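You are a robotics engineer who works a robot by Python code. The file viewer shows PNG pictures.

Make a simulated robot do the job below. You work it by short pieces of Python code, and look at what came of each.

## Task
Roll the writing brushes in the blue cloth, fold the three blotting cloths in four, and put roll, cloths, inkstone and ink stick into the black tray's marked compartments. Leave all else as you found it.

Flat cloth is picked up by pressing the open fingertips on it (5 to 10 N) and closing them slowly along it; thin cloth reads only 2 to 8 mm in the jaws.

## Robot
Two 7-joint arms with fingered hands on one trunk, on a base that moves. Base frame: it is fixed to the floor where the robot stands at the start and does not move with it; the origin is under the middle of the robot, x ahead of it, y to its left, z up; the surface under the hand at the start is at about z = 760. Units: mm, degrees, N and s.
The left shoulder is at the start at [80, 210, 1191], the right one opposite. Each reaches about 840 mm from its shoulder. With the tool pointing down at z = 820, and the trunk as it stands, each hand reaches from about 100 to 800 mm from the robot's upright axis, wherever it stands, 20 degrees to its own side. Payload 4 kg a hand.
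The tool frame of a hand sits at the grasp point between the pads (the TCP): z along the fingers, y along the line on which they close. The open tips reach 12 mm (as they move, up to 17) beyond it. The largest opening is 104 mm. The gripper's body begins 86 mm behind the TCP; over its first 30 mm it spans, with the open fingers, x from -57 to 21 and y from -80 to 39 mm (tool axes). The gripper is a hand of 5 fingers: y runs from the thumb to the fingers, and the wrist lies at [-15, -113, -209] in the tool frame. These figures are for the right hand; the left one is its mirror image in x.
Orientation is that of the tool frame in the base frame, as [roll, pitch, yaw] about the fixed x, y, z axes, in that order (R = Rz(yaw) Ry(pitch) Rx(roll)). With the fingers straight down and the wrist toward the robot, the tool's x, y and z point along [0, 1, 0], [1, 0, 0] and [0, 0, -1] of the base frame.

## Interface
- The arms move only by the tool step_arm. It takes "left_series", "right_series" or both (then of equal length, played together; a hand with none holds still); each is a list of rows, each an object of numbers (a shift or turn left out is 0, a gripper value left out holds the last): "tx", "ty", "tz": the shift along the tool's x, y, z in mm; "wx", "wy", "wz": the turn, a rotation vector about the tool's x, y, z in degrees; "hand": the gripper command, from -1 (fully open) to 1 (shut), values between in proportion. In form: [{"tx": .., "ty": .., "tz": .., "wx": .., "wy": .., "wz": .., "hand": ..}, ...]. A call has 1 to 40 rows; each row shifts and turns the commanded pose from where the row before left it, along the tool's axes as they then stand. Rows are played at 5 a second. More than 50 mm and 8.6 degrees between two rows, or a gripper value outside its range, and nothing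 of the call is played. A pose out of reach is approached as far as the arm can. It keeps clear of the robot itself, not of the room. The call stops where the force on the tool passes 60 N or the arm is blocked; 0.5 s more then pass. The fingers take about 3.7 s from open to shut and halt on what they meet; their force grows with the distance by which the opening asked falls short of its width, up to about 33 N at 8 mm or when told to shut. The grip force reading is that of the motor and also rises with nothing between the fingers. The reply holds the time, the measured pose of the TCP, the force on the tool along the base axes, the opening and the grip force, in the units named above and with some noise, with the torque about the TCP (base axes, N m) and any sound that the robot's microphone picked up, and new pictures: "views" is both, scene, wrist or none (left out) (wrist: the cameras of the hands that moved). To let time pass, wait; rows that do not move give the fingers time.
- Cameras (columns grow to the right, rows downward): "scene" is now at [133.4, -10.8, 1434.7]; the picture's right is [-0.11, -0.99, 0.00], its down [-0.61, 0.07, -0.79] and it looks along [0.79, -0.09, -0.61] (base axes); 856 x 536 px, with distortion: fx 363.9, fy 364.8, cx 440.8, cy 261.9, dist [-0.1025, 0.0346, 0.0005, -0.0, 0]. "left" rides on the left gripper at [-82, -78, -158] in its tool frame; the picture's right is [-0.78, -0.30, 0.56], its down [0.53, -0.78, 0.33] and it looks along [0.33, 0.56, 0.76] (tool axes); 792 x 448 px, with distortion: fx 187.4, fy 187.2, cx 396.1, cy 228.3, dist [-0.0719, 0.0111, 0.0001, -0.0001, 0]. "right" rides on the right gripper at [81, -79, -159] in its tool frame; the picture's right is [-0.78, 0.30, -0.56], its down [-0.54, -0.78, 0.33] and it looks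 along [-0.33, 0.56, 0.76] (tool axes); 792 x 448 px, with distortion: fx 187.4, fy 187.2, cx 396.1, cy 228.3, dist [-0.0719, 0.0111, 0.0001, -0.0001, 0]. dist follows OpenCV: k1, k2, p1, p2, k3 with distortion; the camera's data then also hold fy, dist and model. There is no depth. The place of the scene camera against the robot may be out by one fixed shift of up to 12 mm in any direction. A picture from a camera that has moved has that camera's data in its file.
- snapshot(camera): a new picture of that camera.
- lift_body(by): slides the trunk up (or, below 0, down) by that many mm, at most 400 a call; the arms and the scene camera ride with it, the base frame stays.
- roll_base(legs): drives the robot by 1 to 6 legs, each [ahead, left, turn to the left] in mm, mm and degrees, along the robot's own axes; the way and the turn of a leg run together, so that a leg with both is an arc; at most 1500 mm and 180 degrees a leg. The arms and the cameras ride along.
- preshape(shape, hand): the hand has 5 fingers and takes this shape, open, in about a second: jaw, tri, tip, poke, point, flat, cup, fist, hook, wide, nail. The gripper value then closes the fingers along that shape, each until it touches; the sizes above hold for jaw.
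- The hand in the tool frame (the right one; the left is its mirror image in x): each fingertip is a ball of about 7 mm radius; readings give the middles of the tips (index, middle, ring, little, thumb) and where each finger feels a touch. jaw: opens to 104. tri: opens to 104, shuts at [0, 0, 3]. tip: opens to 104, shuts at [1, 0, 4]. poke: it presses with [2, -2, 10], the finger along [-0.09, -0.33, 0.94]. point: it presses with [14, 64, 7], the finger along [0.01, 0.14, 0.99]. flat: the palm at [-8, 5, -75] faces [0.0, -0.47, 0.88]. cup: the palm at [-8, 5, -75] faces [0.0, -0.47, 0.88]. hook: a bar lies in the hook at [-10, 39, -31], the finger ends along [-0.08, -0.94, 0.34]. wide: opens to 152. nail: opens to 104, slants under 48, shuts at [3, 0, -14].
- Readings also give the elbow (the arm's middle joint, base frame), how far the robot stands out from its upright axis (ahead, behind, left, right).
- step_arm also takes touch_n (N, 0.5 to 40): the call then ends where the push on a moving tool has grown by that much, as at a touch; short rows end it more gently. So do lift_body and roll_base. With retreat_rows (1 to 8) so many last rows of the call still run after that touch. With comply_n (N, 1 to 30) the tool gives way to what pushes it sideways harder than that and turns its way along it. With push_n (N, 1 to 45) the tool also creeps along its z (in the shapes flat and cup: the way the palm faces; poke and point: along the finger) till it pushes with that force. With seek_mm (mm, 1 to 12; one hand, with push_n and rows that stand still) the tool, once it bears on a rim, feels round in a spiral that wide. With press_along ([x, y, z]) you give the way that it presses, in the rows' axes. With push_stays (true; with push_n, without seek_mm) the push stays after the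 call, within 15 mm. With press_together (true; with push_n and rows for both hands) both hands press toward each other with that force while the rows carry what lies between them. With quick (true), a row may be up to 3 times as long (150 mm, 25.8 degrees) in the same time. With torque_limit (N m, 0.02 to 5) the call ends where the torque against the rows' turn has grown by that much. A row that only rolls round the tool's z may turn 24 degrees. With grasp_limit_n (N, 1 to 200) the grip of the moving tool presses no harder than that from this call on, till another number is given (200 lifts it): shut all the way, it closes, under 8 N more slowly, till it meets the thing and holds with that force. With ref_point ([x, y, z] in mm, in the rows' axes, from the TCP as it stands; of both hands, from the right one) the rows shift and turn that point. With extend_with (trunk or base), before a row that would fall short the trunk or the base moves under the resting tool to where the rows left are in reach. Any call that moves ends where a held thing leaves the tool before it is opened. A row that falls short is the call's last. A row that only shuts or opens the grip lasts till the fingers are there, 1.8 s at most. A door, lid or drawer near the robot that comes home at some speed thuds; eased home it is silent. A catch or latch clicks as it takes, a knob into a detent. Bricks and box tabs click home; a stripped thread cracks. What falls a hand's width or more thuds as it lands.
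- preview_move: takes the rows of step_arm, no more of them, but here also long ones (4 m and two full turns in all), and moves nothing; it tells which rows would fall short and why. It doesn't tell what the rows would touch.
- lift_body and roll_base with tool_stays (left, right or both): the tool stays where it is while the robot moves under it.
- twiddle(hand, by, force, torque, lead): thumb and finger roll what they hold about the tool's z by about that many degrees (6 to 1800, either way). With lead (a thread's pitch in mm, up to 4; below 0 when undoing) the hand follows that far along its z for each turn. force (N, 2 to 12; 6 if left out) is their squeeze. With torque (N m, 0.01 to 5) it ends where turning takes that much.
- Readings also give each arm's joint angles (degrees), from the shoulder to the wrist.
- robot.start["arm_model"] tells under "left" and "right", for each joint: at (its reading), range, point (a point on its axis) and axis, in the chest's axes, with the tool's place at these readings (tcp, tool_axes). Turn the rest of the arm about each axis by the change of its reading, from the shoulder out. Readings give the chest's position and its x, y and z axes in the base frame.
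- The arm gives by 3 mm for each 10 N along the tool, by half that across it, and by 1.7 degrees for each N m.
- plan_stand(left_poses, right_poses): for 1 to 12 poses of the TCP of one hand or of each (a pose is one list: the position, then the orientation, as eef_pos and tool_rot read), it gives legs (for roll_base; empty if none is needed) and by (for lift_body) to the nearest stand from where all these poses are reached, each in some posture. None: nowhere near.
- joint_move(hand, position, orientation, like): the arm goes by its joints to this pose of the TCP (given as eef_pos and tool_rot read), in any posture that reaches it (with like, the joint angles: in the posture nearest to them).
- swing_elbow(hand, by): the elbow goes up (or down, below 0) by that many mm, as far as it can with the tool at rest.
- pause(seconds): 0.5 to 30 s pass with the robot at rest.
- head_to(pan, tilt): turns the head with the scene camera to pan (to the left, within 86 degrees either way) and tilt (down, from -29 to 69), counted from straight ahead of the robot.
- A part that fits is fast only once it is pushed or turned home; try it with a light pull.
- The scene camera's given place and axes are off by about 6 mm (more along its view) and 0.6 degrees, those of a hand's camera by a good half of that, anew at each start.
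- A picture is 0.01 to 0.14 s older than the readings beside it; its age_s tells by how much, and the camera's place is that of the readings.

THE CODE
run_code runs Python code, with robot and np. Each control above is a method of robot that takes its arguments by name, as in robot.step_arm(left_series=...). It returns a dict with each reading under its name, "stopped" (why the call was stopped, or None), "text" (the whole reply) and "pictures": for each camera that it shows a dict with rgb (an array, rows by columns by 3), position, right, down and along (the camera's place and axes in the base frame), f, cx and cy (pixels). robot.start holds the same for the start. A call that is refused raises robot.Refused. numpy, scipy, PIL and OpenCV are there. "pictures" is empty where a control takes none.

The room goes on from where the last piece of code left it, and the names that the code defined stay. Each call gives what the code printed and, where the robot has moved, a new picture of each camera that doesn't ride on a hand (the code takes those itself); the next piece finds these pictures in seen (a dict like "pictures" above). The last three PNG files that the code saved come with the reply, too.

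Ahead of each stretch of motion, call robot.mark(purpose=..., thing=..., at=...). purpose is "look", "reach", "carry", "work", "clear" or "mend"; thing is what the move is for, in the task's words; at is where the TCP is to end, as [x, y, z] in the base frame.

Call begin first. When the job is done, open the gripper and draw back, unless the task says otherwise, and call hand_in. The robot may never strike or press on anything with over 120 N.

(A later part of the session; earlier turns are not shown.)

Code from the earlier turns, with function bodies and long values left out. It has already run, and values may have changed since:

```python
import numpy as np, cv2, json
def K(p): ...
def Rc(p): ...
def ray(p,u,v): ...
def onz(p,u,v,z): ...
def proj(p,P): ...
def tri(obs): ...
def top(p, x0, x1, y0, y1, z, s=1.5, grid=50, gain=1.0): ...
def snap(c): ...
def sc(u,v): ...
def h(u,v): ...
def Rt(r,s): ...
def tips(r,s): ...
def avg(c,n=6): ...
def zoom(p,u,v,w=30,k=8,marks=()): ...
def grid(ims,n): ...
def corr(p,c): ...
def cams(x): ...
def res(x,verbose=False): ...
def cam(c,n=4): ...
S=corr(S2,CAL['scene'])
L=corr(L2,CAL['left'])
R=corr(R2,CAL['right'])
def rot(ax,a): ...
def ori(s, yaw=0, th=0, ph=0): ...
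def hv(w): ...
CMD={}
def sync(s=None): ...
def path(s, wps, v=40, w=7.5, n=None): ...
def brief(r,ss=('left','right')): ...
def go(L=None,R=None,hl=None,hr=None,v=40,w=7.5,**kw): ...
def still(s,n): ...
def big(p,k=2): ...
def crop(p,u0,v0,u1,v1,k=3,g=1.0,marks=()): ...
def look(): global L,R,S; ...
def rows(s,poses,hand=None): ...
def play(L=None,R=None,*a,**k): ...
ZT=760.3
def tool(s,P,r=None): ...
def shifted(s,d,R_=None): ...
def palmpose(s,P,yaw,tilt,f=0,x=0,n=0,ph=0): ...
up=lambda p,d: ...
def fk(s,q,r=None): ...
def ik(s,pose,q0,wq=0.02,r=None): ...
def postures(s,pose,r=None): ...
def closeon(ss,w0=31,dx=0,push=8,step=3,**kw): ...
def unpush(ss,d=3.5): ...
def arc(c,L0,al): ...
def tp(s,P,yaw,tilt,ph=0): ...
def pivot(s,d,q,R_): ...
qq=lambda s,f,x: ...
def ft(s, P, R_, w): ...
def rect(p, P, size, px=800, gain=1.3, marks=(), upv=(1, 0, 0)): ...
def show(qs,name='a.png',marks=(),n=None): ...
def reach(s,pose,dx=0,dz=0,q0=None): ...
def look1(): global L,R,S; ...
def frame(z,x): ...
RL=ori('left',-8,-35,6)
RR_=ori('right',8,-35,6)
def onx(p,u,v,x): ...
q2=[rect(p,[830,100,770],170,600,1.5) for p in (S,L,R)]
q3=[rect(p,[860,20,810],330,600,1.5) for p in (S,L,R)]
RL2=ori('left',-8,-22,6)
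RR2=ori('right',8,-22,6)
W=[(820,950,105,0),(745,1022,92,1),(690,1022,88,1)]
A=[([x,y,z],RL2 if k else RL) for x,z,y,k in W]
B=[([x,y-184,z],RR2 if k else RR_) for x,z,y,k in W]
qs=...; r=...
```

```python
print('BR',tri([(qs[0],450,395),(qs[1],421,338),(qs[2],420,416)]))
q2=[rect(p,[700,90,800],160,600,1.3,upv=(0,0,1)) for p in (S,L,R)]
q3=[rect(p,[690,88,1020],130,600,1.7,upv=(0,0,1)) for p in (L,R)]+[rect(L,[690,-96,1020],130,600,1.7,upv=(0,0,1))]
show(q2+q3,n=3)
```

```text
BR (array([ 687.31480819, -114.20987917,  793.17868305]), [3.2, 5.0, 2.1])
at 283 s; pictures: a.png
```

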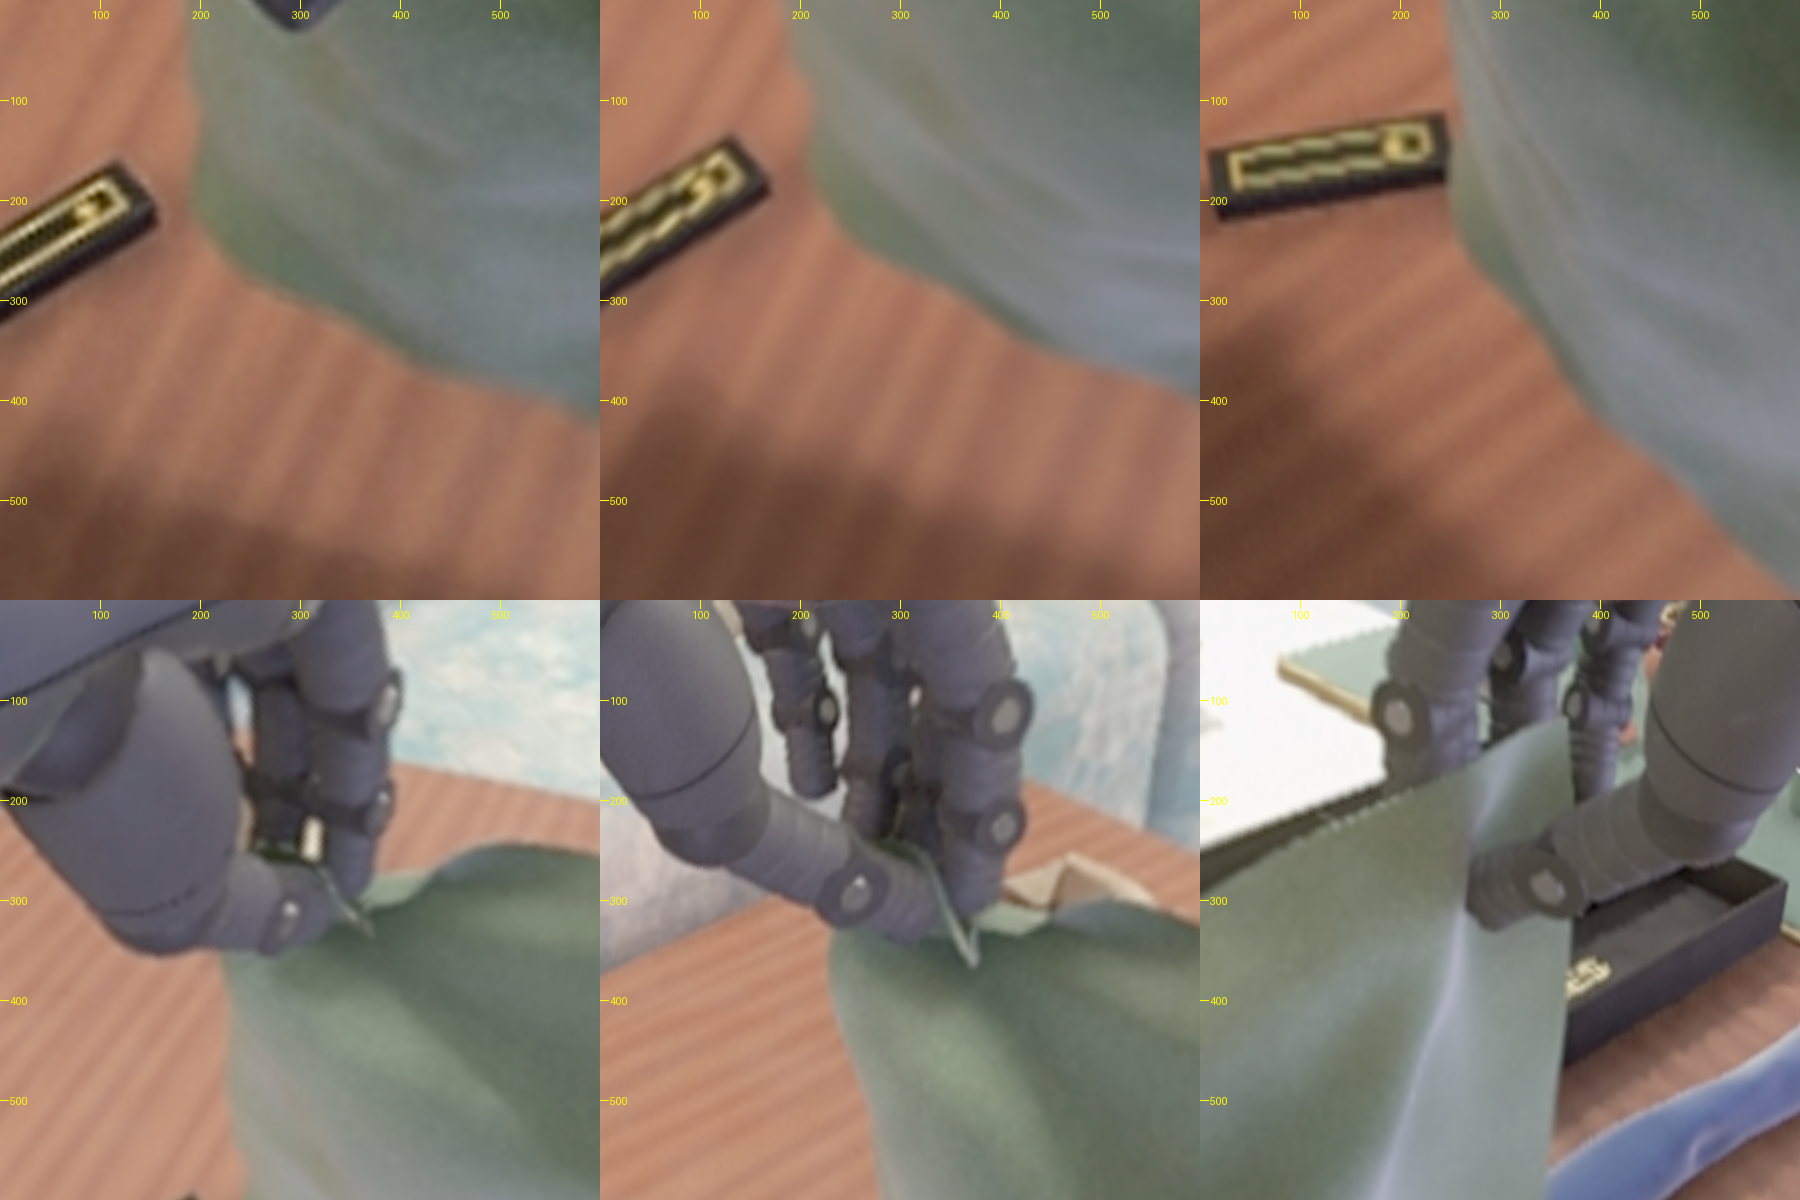

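```python
print(tri([(q2[0],195,215),(q2[1],210,180),(q2[2],250,200)]),tri([(q2[0],245,275),(q2[1],255,245),(q2[2],275,280)]))
robot.mark(purpose='work',thing='green blotting cloth',at=[905,-80,885])
W=[(735,992,88,1),(800,955,94,1),(860,915,100,0),(905,885,104,0)]
A=[([x,y,z],RL2 if k else RL) for x,z,y,k in W];B=[([x,y-184,z],RR2 if k else RR_) for x,z,y,k in W]
r=go(A,B,v=24);look()
grid([top(p,680,940,-140,190,ZT+2,2,gain=1.3) for p in (S,L,R)],3).save('a.png')
show([rect(p,[860,20,810],350,600,1.5) for p in (S,L,R)],'b.png')
```

```text
(array([722.55559464, 125.53373714, 795.27509437]), [1.2, 6.4, 5.4]) (array([714.79273011, 109.28591634, 780.95173266]), [1.0, 5.4, 6.0])
t 286.6 stopped: None
  left [905.8, 104.5, 885.1] [144.9, 4.5, 78.3] F [1.9, 0.3, 0.6] open 5.2 grip 12.4 j [42, 48, -80, 78, 0, -25, 54] elb [452.0, 341.0, 982.0]
  right [904.8, -81.0, 884.9] [145.1, -5.0, 101.3] F [1.0, 0.5, -0.1] open 6.0 grip 12.5 j [-8, 27, -8, 75, -2, -30, 11] elb [420.0, -227.0, 910.0]
  | left joints allow a turn about the tool's z of: [320.0, -180.0]
  | right joints allow a turn about the tool's z of: [160.0, -170.0]
at 287 s; pictures: scene, a.png, b.png
```

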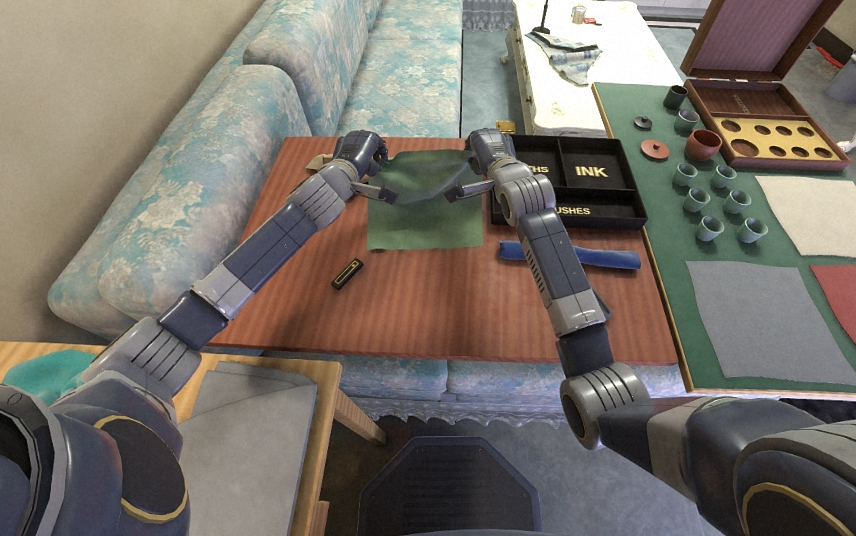

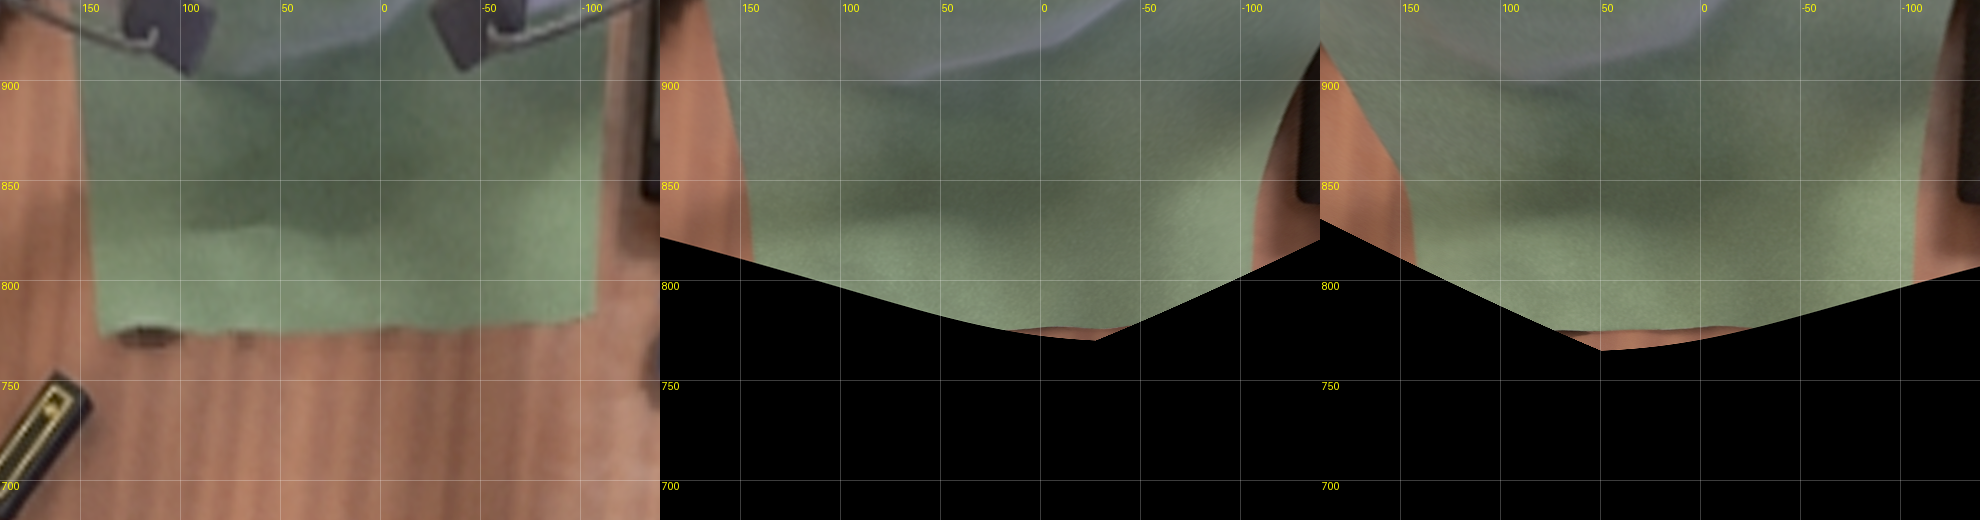

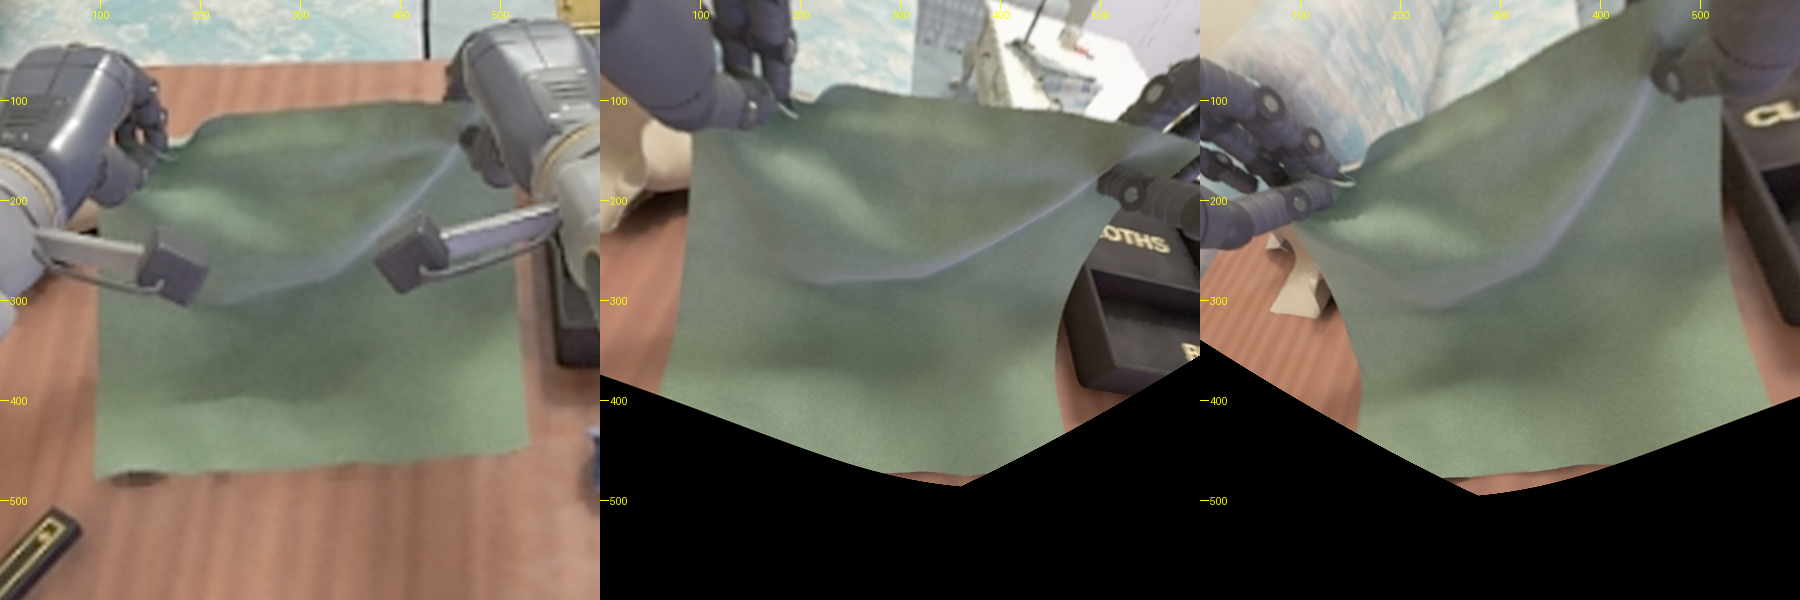

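```python
robot.mark(purpose='work',thing='green blotting cloth',at=[926,-58,858])
r=go([([915,126,876],RL),([922,138,858],RL)],[([919,-66,876],RR_),([928,-58,858],RR_)],v=12);look()
grid([top(p,720,980,-140,210,ZT+2,1.9,gain=1.3) for p in (S,L,R)],3).save('a.png')
show([rect(p,[880,40,800],350,600,1.5) for p in (S,L,R)],'b.png')
```

```text
t 288.5 stopped: None
  left [922.5, 138.9, 858.0] [144.9, 4.5, 78.3] F [2.5, 0.0, 0.6] open 5.2 grip 12.2 j [43, 48, -80, 69, 2, -16, 53] elb [451.0, 345.0, 985.0]
  right [927.4, -58.3, 857.8] [145.1, -5.0, 101.3] F [1.3, 1.0, 2.4] open 6.0 grip 11.9 j [-12, 31, -6, 64, -8, -23, 16] elb [437.0, -214.1, 920.0]
  | left joints allow a turn about the tool's z of: [120.0, -180.0]
  | right joints allow a turn about the tool's z of: [120.0, -110.0]
at 289 s; pictures: scene, a.png, b.png
```

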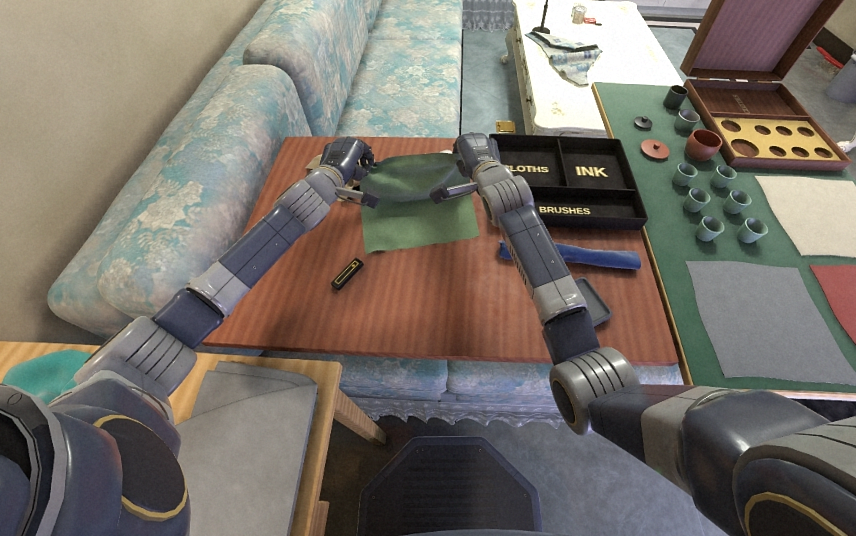

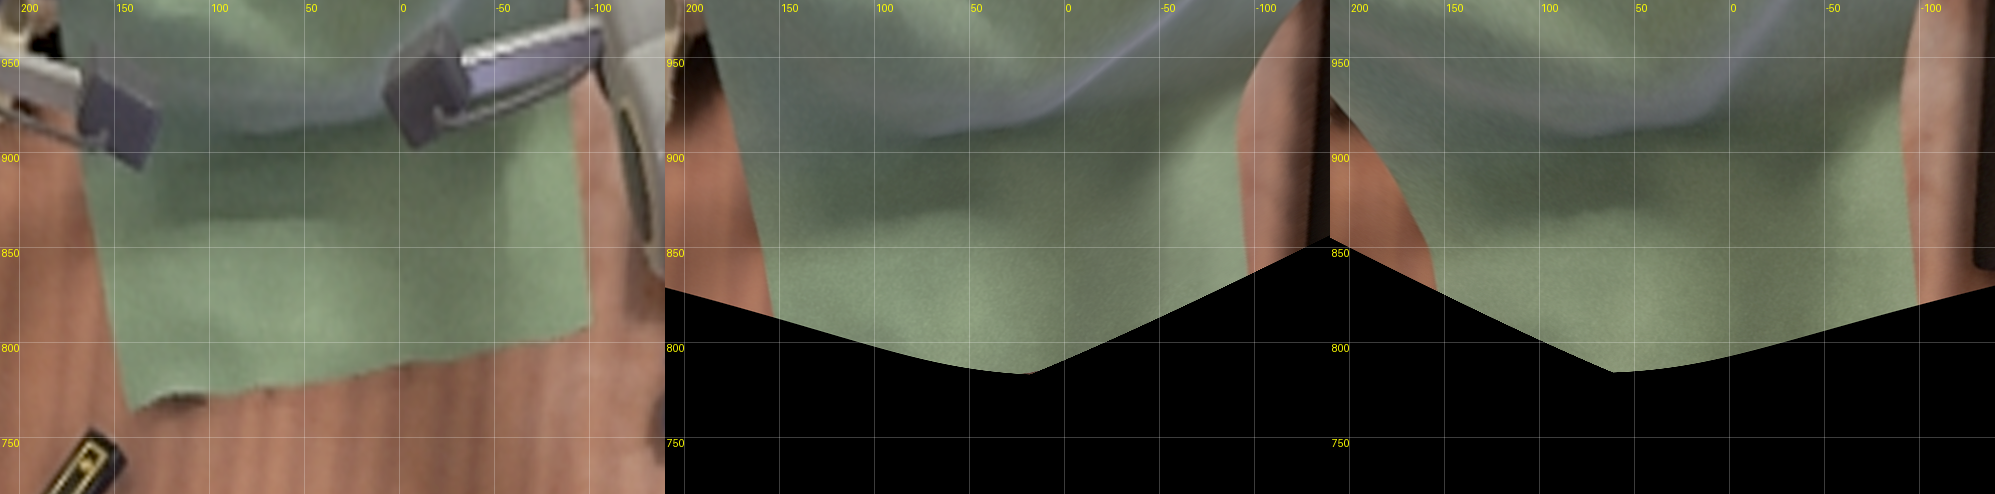

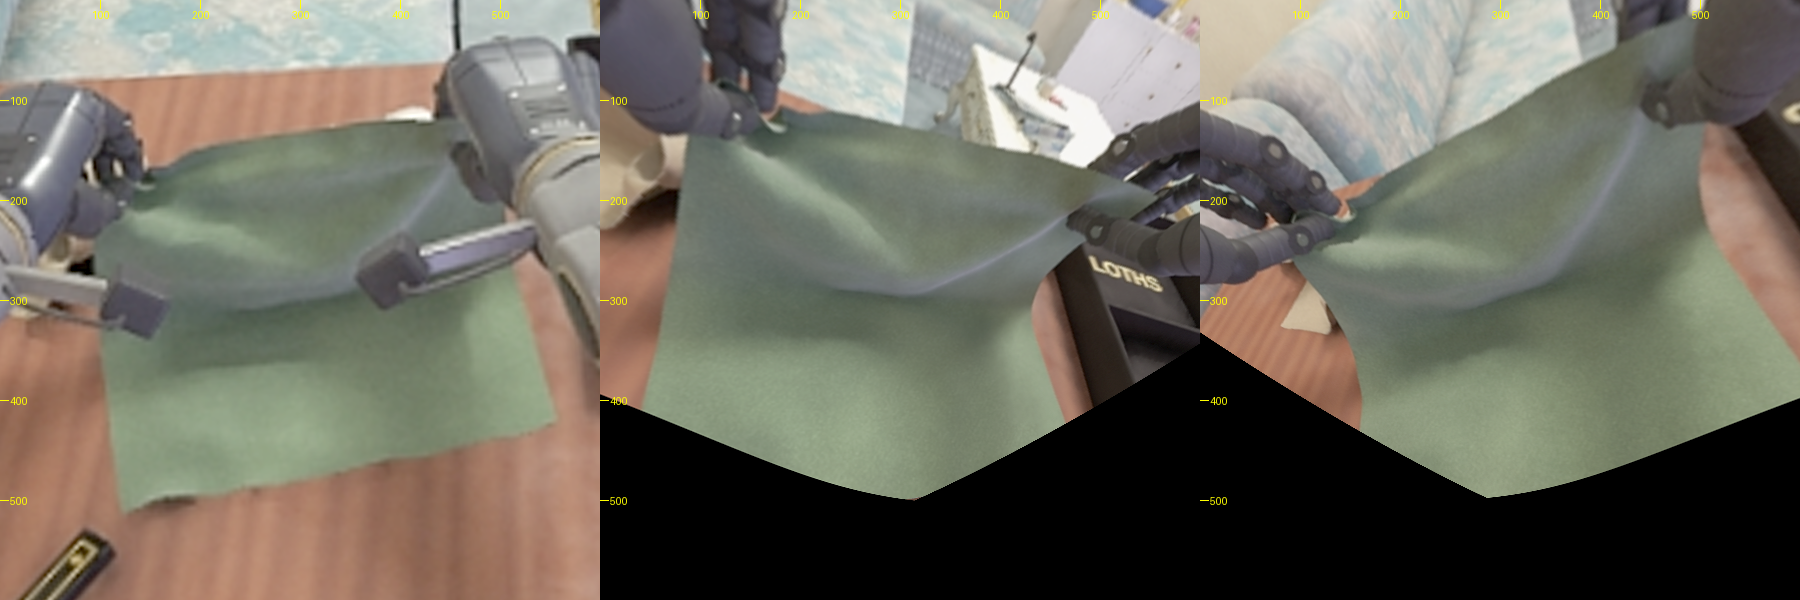

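```python
RL3=ori('left',1,-35,5);RR3=ori('right',16,-35,4)
robot.mark(purpose='work',thing='green blotting cloth',at=[849,-73,788])
A=[([888,134,851],RL),([848,127,842],RL3),([818,122,818],RL3),([803,120,785],RL3)]
B=[([926,-61,850],RR_),([895,-66,841],RR3),([864,-71,816],RR3),([849,-73,788],RR3)]
n=13
r=play(path('left',A,n=n),path('right',B,n=n));look()
grid([top(p,720,980,-140,210,ZT+4,1.9,gain=1.3) for p in (S,L,R)],3).save('a.png')
show([rect(p,[840,25,780],330,600,1.5) for p in (S,L,R)],'b.png')
```

```text
t 292.3 stopped: None
  left [805.0, 121.7, 784.7] [145.0, 3.8, 87.8] F [2.3, 0.5, 0.5] open 5.2 grip 12.1 j [69, 11, -85, 85, -30, -18, 47] elb [303.0, 237.0, 892.0]
  right [848.5, -73.5, 787.7] [145.1, -3.6, 108.3] F [1.4, 1.7, 2.1] open 6.0 grip 11.7 j [3, 16, -22, 72, 15, -14, -6] elb [365.0, -252.0, 893.0]
  | left joints allow a turn about the tool's z of: [320.0, -270.0]
  | right joints allow a turn about the tool's z of: [0.0, 0.0]
at 292 s; pictures: scene, a.png, b.png
```

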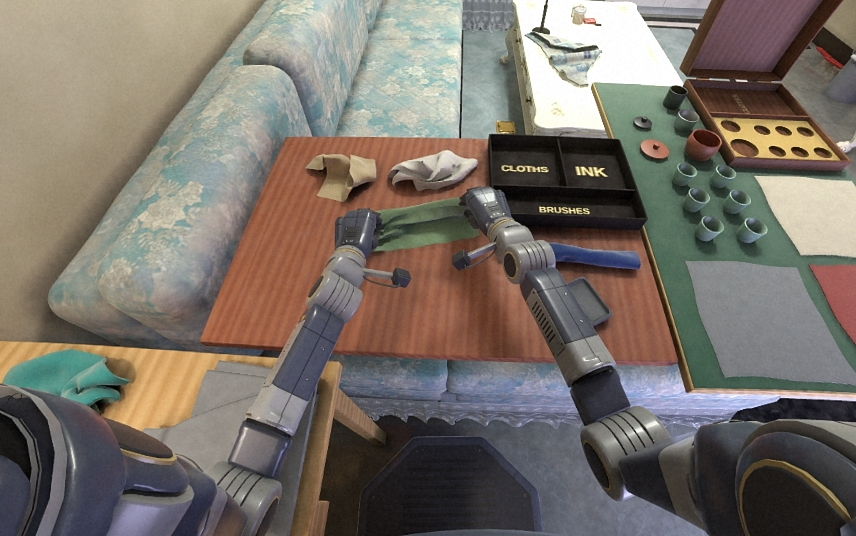

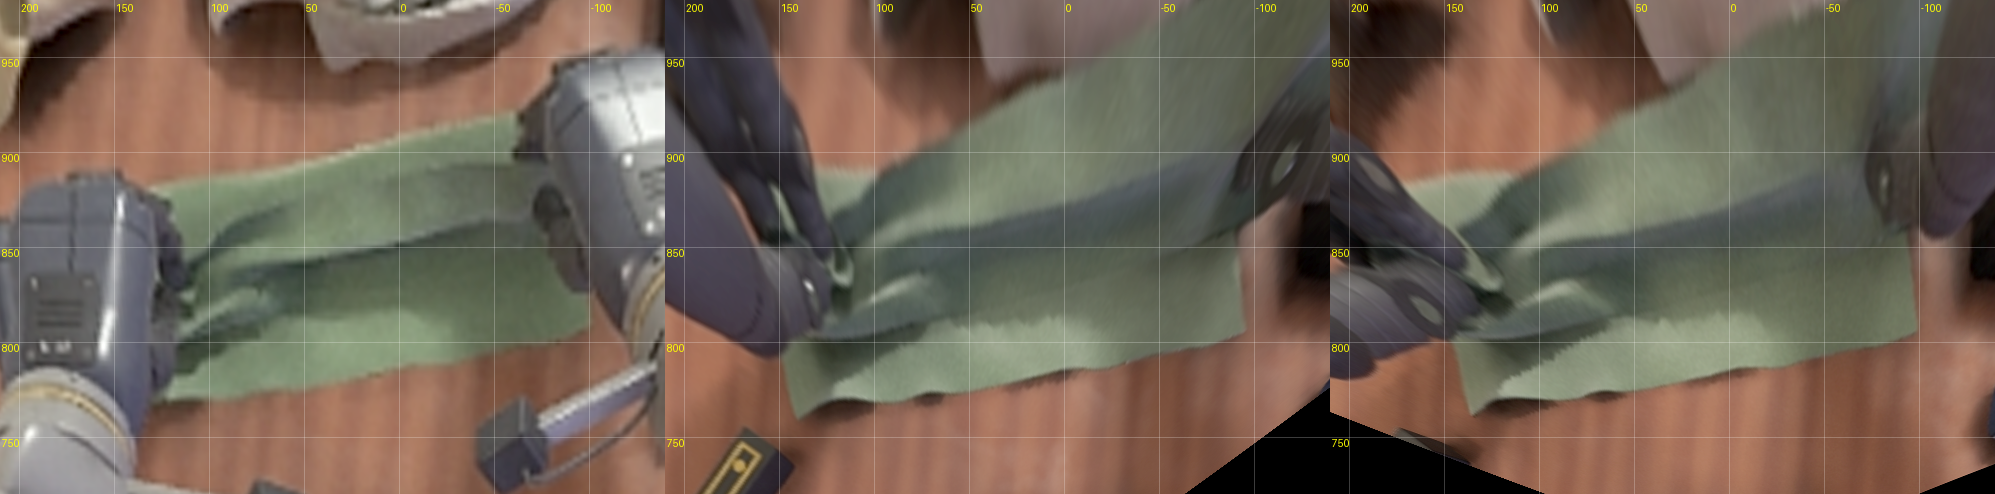

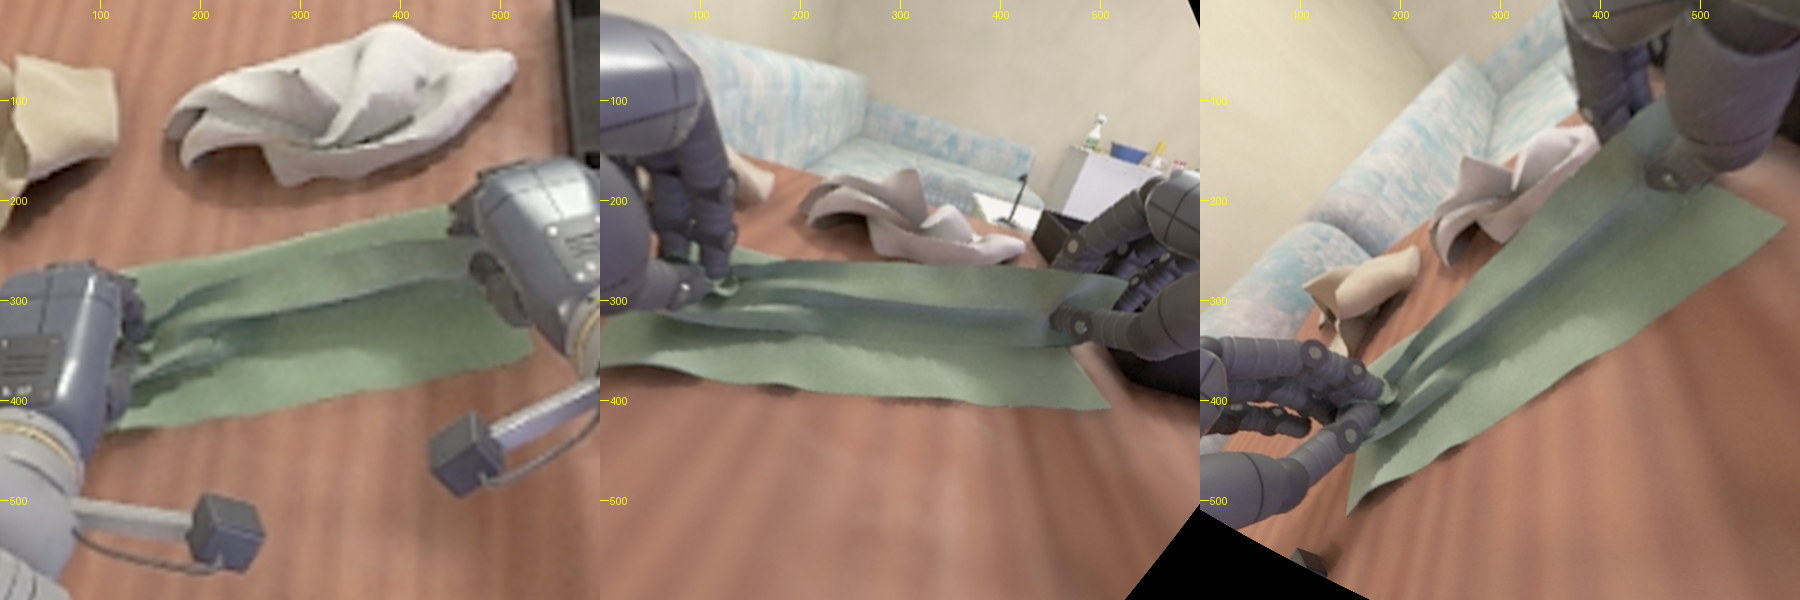

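```python
e=np.array([-np.cos(np.radians(10)),-np.sin(np.radians(10)),0])
pl,pr=CMD['left'][0].copy(),CMD['right'][0].copy()
def seq(p,R_,sl):
    return [(p+e*a+[0,0,z],R_) for a,z in ((sl*.5,-1),(sl,-3),(sl,-1),(sl,1),(sl+3,2),(sl+10,2),(sl+20,2),(sl+32,3),(sl+44,8),(sl+54,22),(sl+60,45),(sl+62,65))]
h=[1,1,hv(14),hv(22),hv(26)]+[hv(28)]*7
robot.mark(purpose='clear',thing='green blotting cloth',at=(pr+e*68+[0,0,65]).round().tolist())
r=play(seq(pl,RL3,9),seq(pr,RR3,6),h,h);look()
grid([top(p,720,980,-140,210,ZT+4,1.9,gain=1.3) for p in (S,L,R)],3).save('a.png')
show([rect(p,[840,25,770],330,600,1.5) for p in (S,L,R)],'b.png')
```

```text
t 295.8 stopped: None
  left [734.5, 108.9, 849.0] [145.0, 3.8, 87.8] F [1.3, 0.5, 0.8] open 26.8 grip 0.1 j [87, 28, -122, 108, -35, -40, 68] elb [293.0, 332.0, 928.0]
  right [781.4, -84.9, 853.0] [145.1, -3.6, 108.3] F [0.4, 1.3, 2.3] open 25.8 grip 0.1 j [7, 4, -21, 96, 11, -28, -6] elb [303.0, -248.0, 886.0]
  | left joints allow a turn about the tool's z of: [320.0, -110.0]
  | right joints allow a turn about the tool's z of: [0.0, 0.0]
at 296 s; pictures: scene, a.png, b.png
```

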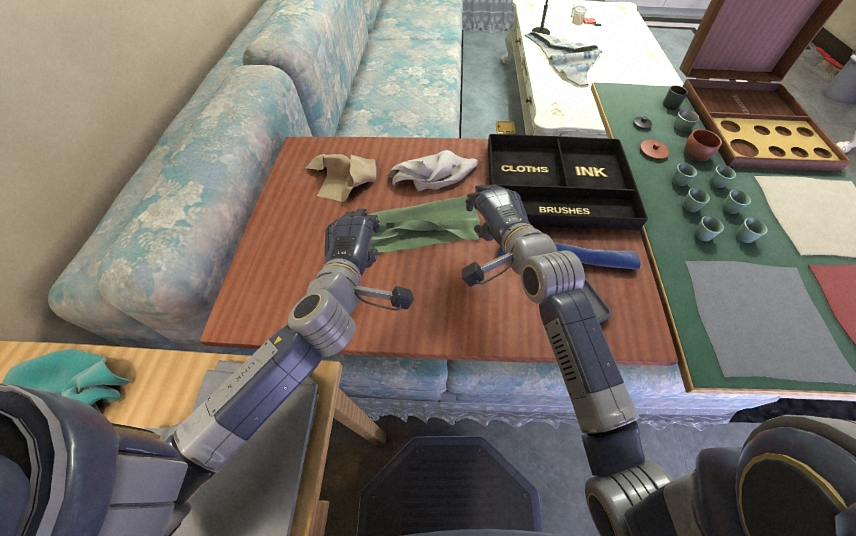

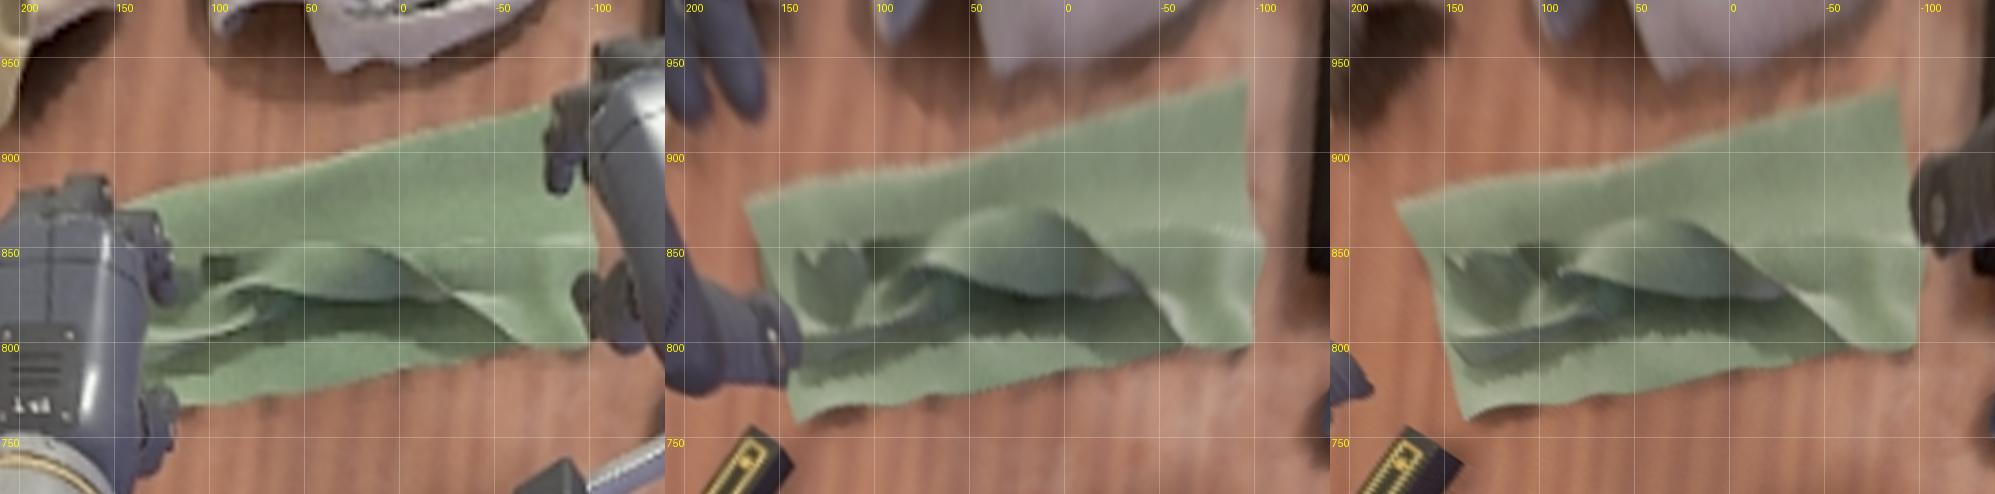

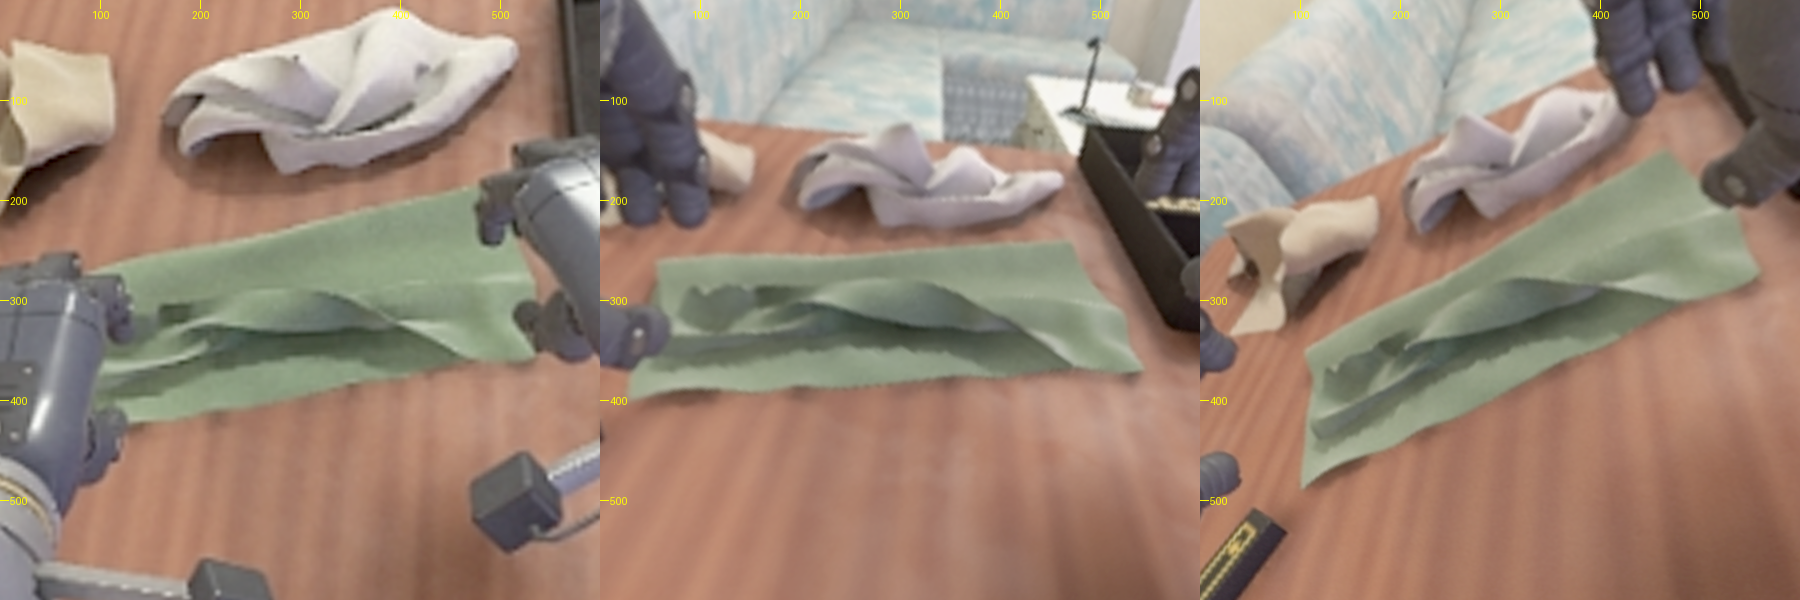

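```python
look()
q2=[rect(p,[825,95,770],160,600,1.5) for p in (S,L,R)]
q3=[rect(p,[840,0,770],200,600,1.5) for p in (S,L,R)]
show(q2+q3,n=3)
```

```text
at 296 s; pictures: a.png
```

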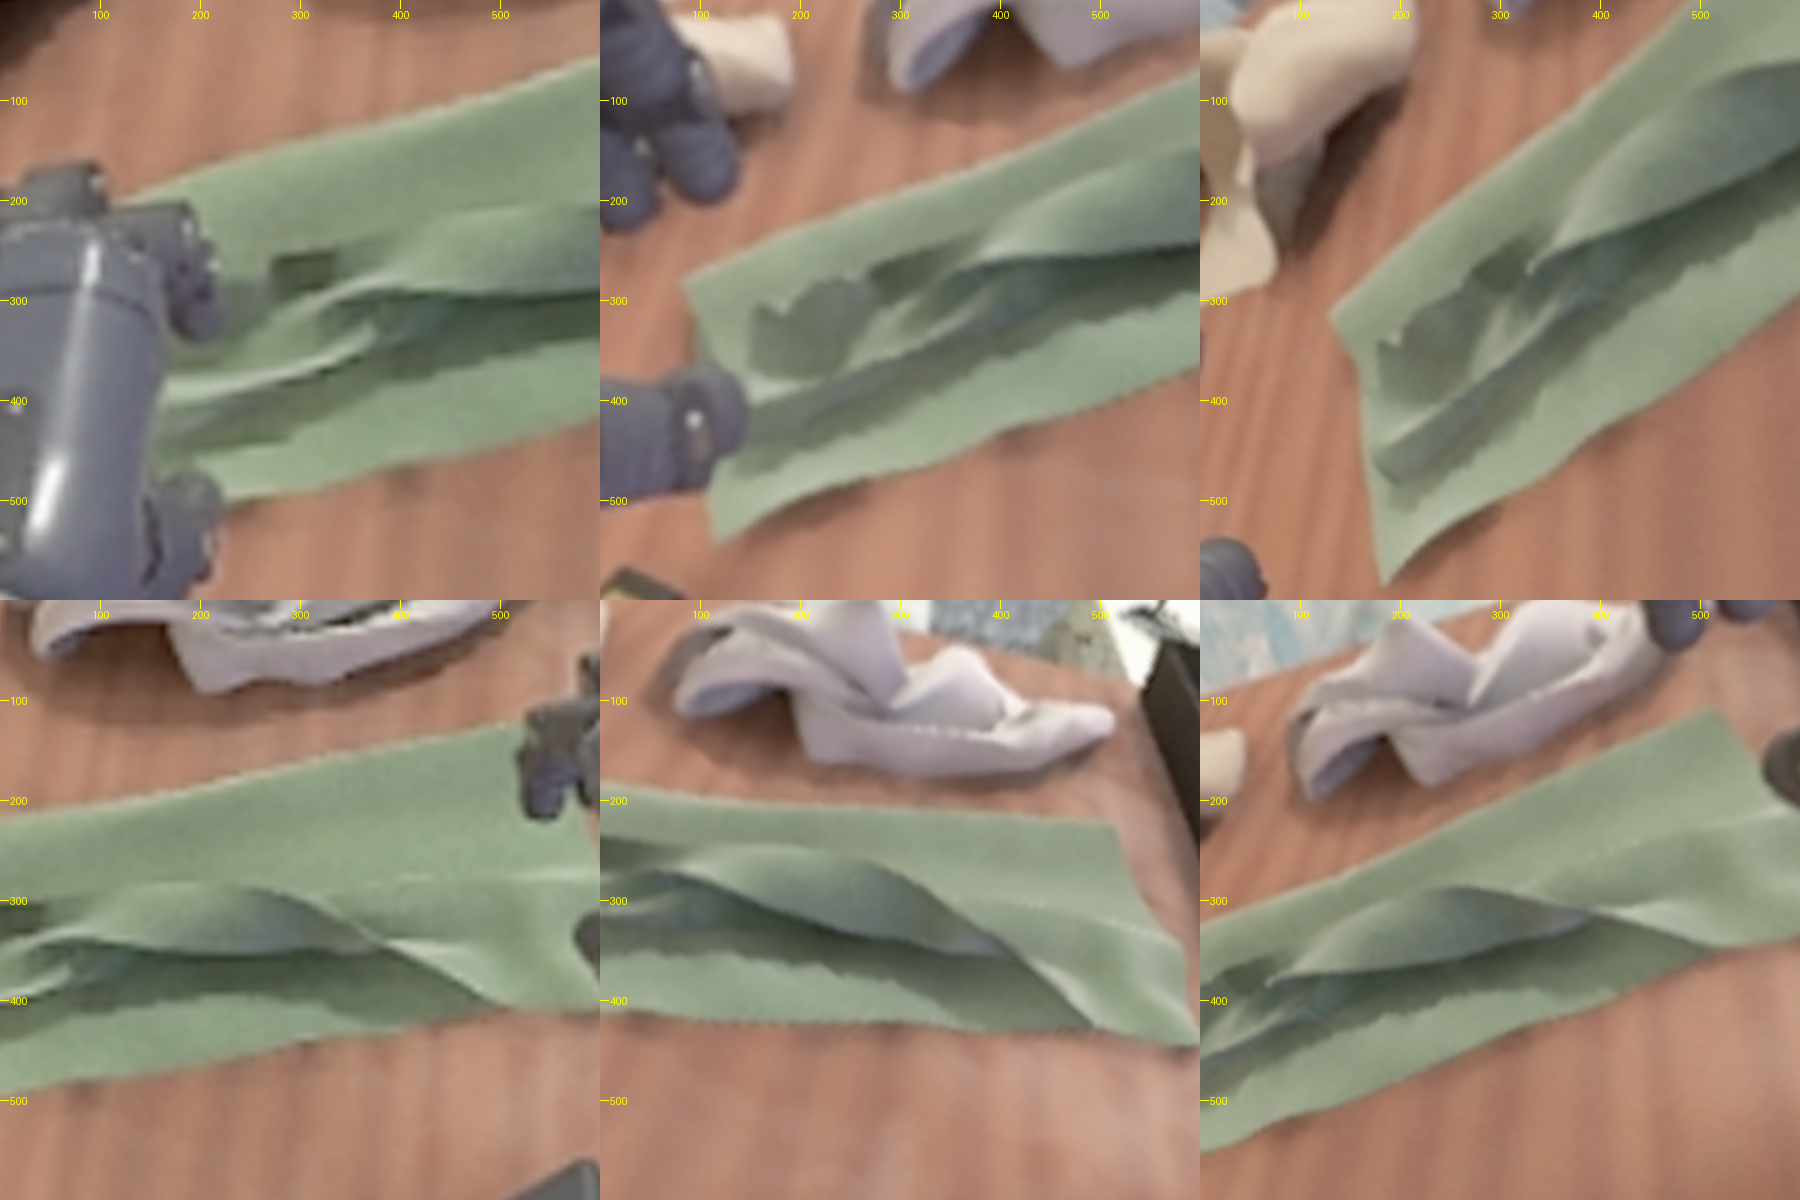

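```python
qq=[rect(p,[900,40,765],330,900,1.5) for p in (S,L,R)]
nrm=np.array([0.972,0.233,0])
PLp=np.array([873,143,0.])-15*nrm;PRp=np.array([924,-66,0.])-15*nrm
RLp=ori('left',7,-0.8,1.5);RRp=ori('right',20,-0.8,1.5)
robot.mark(purpose='mend',thing='green blotting cloth',at=[round(PLp[0]),round(PLp[1]),772])
A=[(PLp+[-30,-5,835],RLp),(PLp+[0,0,795],RLp)];B=[(PRp+[-30,-5,838],RRp),(PRp+[0,0,795],RRp)]
r=go(A,B,hv(26),hv(26),v=30);look()
tl=tips(r,'left');tr=tips(r,'right');print(np.round(tl),np.round(tr))
ml=np.array(tl);ml[:,2]=764;mr=np.array(tr);mr[:,2]=764
show([rect(p,[880,40,770],330,600,1.5) for p in (S,L,R)],'b.png',marks=np.r_[ml,mr])
```

```text
t 298.0 stopped: None
  left [860.3, 141.1, 794.8] [179.0, 1.2, 97.1] F [0.3, 0.4, 0.3] open 25.6 grip 0.0 j [31, 52, -73, 68, 23, -59, 46] elb [490.0, 315.0, 995.0]
  right [908.7, -69.6, 795.0] [179.2, -1.6, 109.9] F [0.5, -1.3, 1.0] open 25.0 grip 0.1 j [-5, 50, -20, 42, 18, -53, -2] elb [520.0, -229.0, 981.0]
  | left joints allow a turn about the tool's z of: [90.0, -90.0]
  | right joints allow a turn about the tool's z of: [60.0, -40.0]
[[881. 137. 791.]
 [879. 155. 791.]
 [876. 171. 795.]
 [877. 187. 807.]
 [840. 139. 790.]] [[ 925.  -57.  791.]
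 [ 931.  -72.  790.]
 [ 938.  -88.  795.]
 [ 945. -103.  807.]
 [ 890.  -77.  792.]]
at 298 s; pictures: scene, b.png
```

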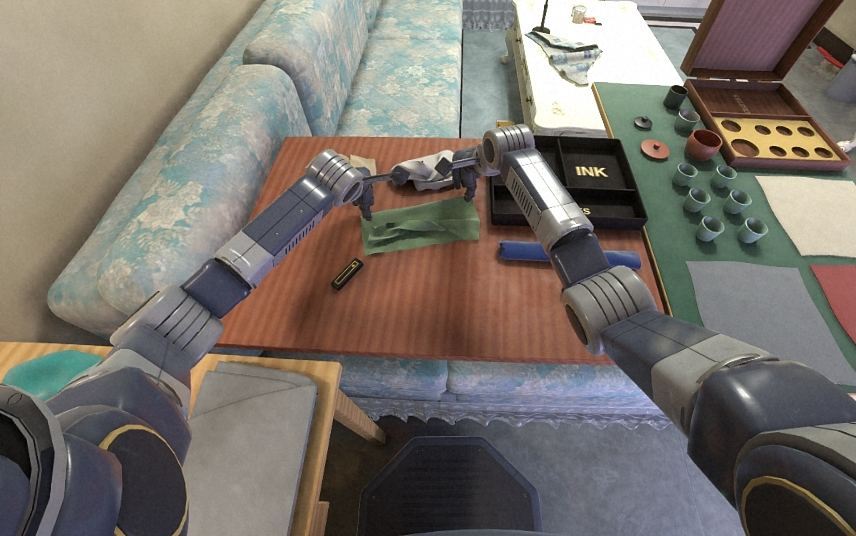

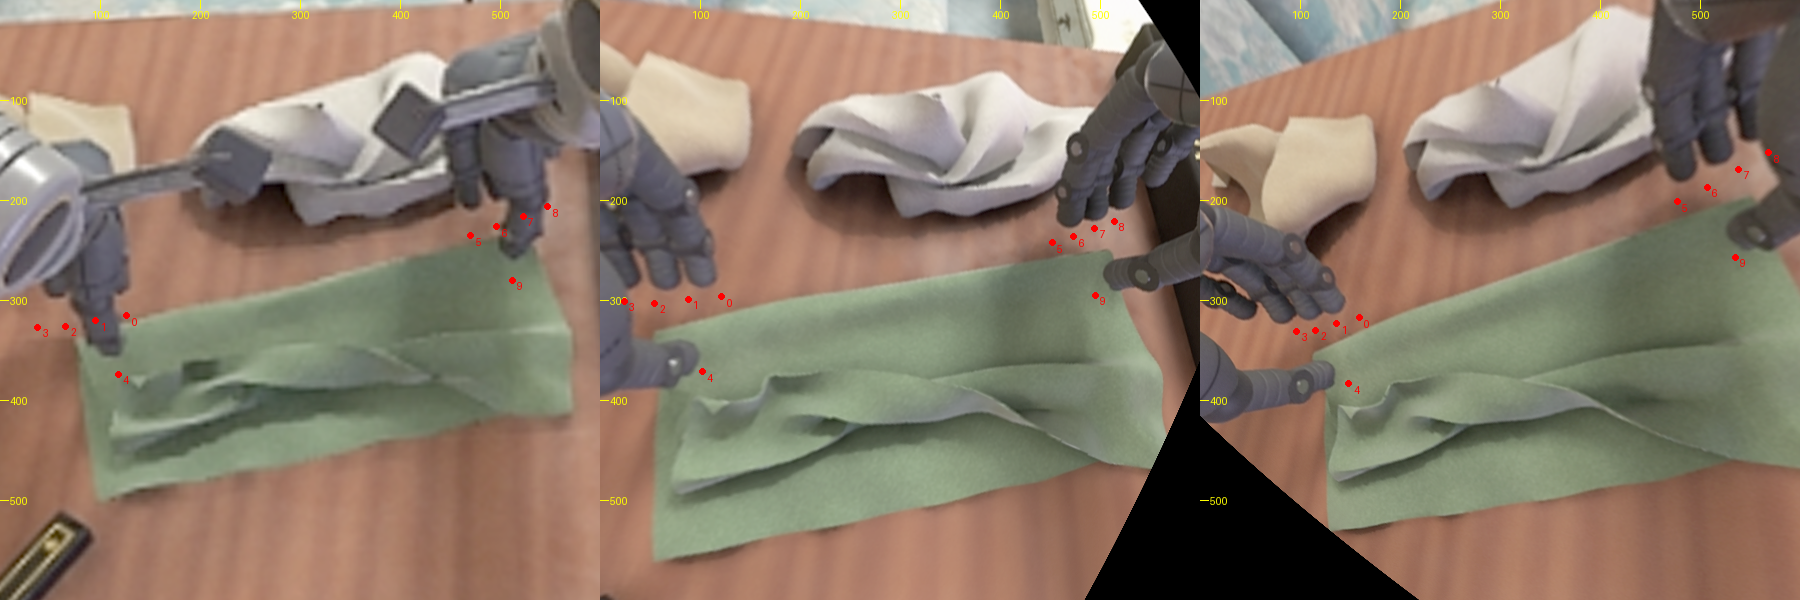

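```python
q2=[rect(p,[825,105,770],140,600,1.5) for p in (S,L,R)]
q3=[rect(p,[835,20,770],180,600,1.5) for p in (S,L,R)]
show(q2+q3,n=3)
```

```text
at 298 s; pictures: a.png
```

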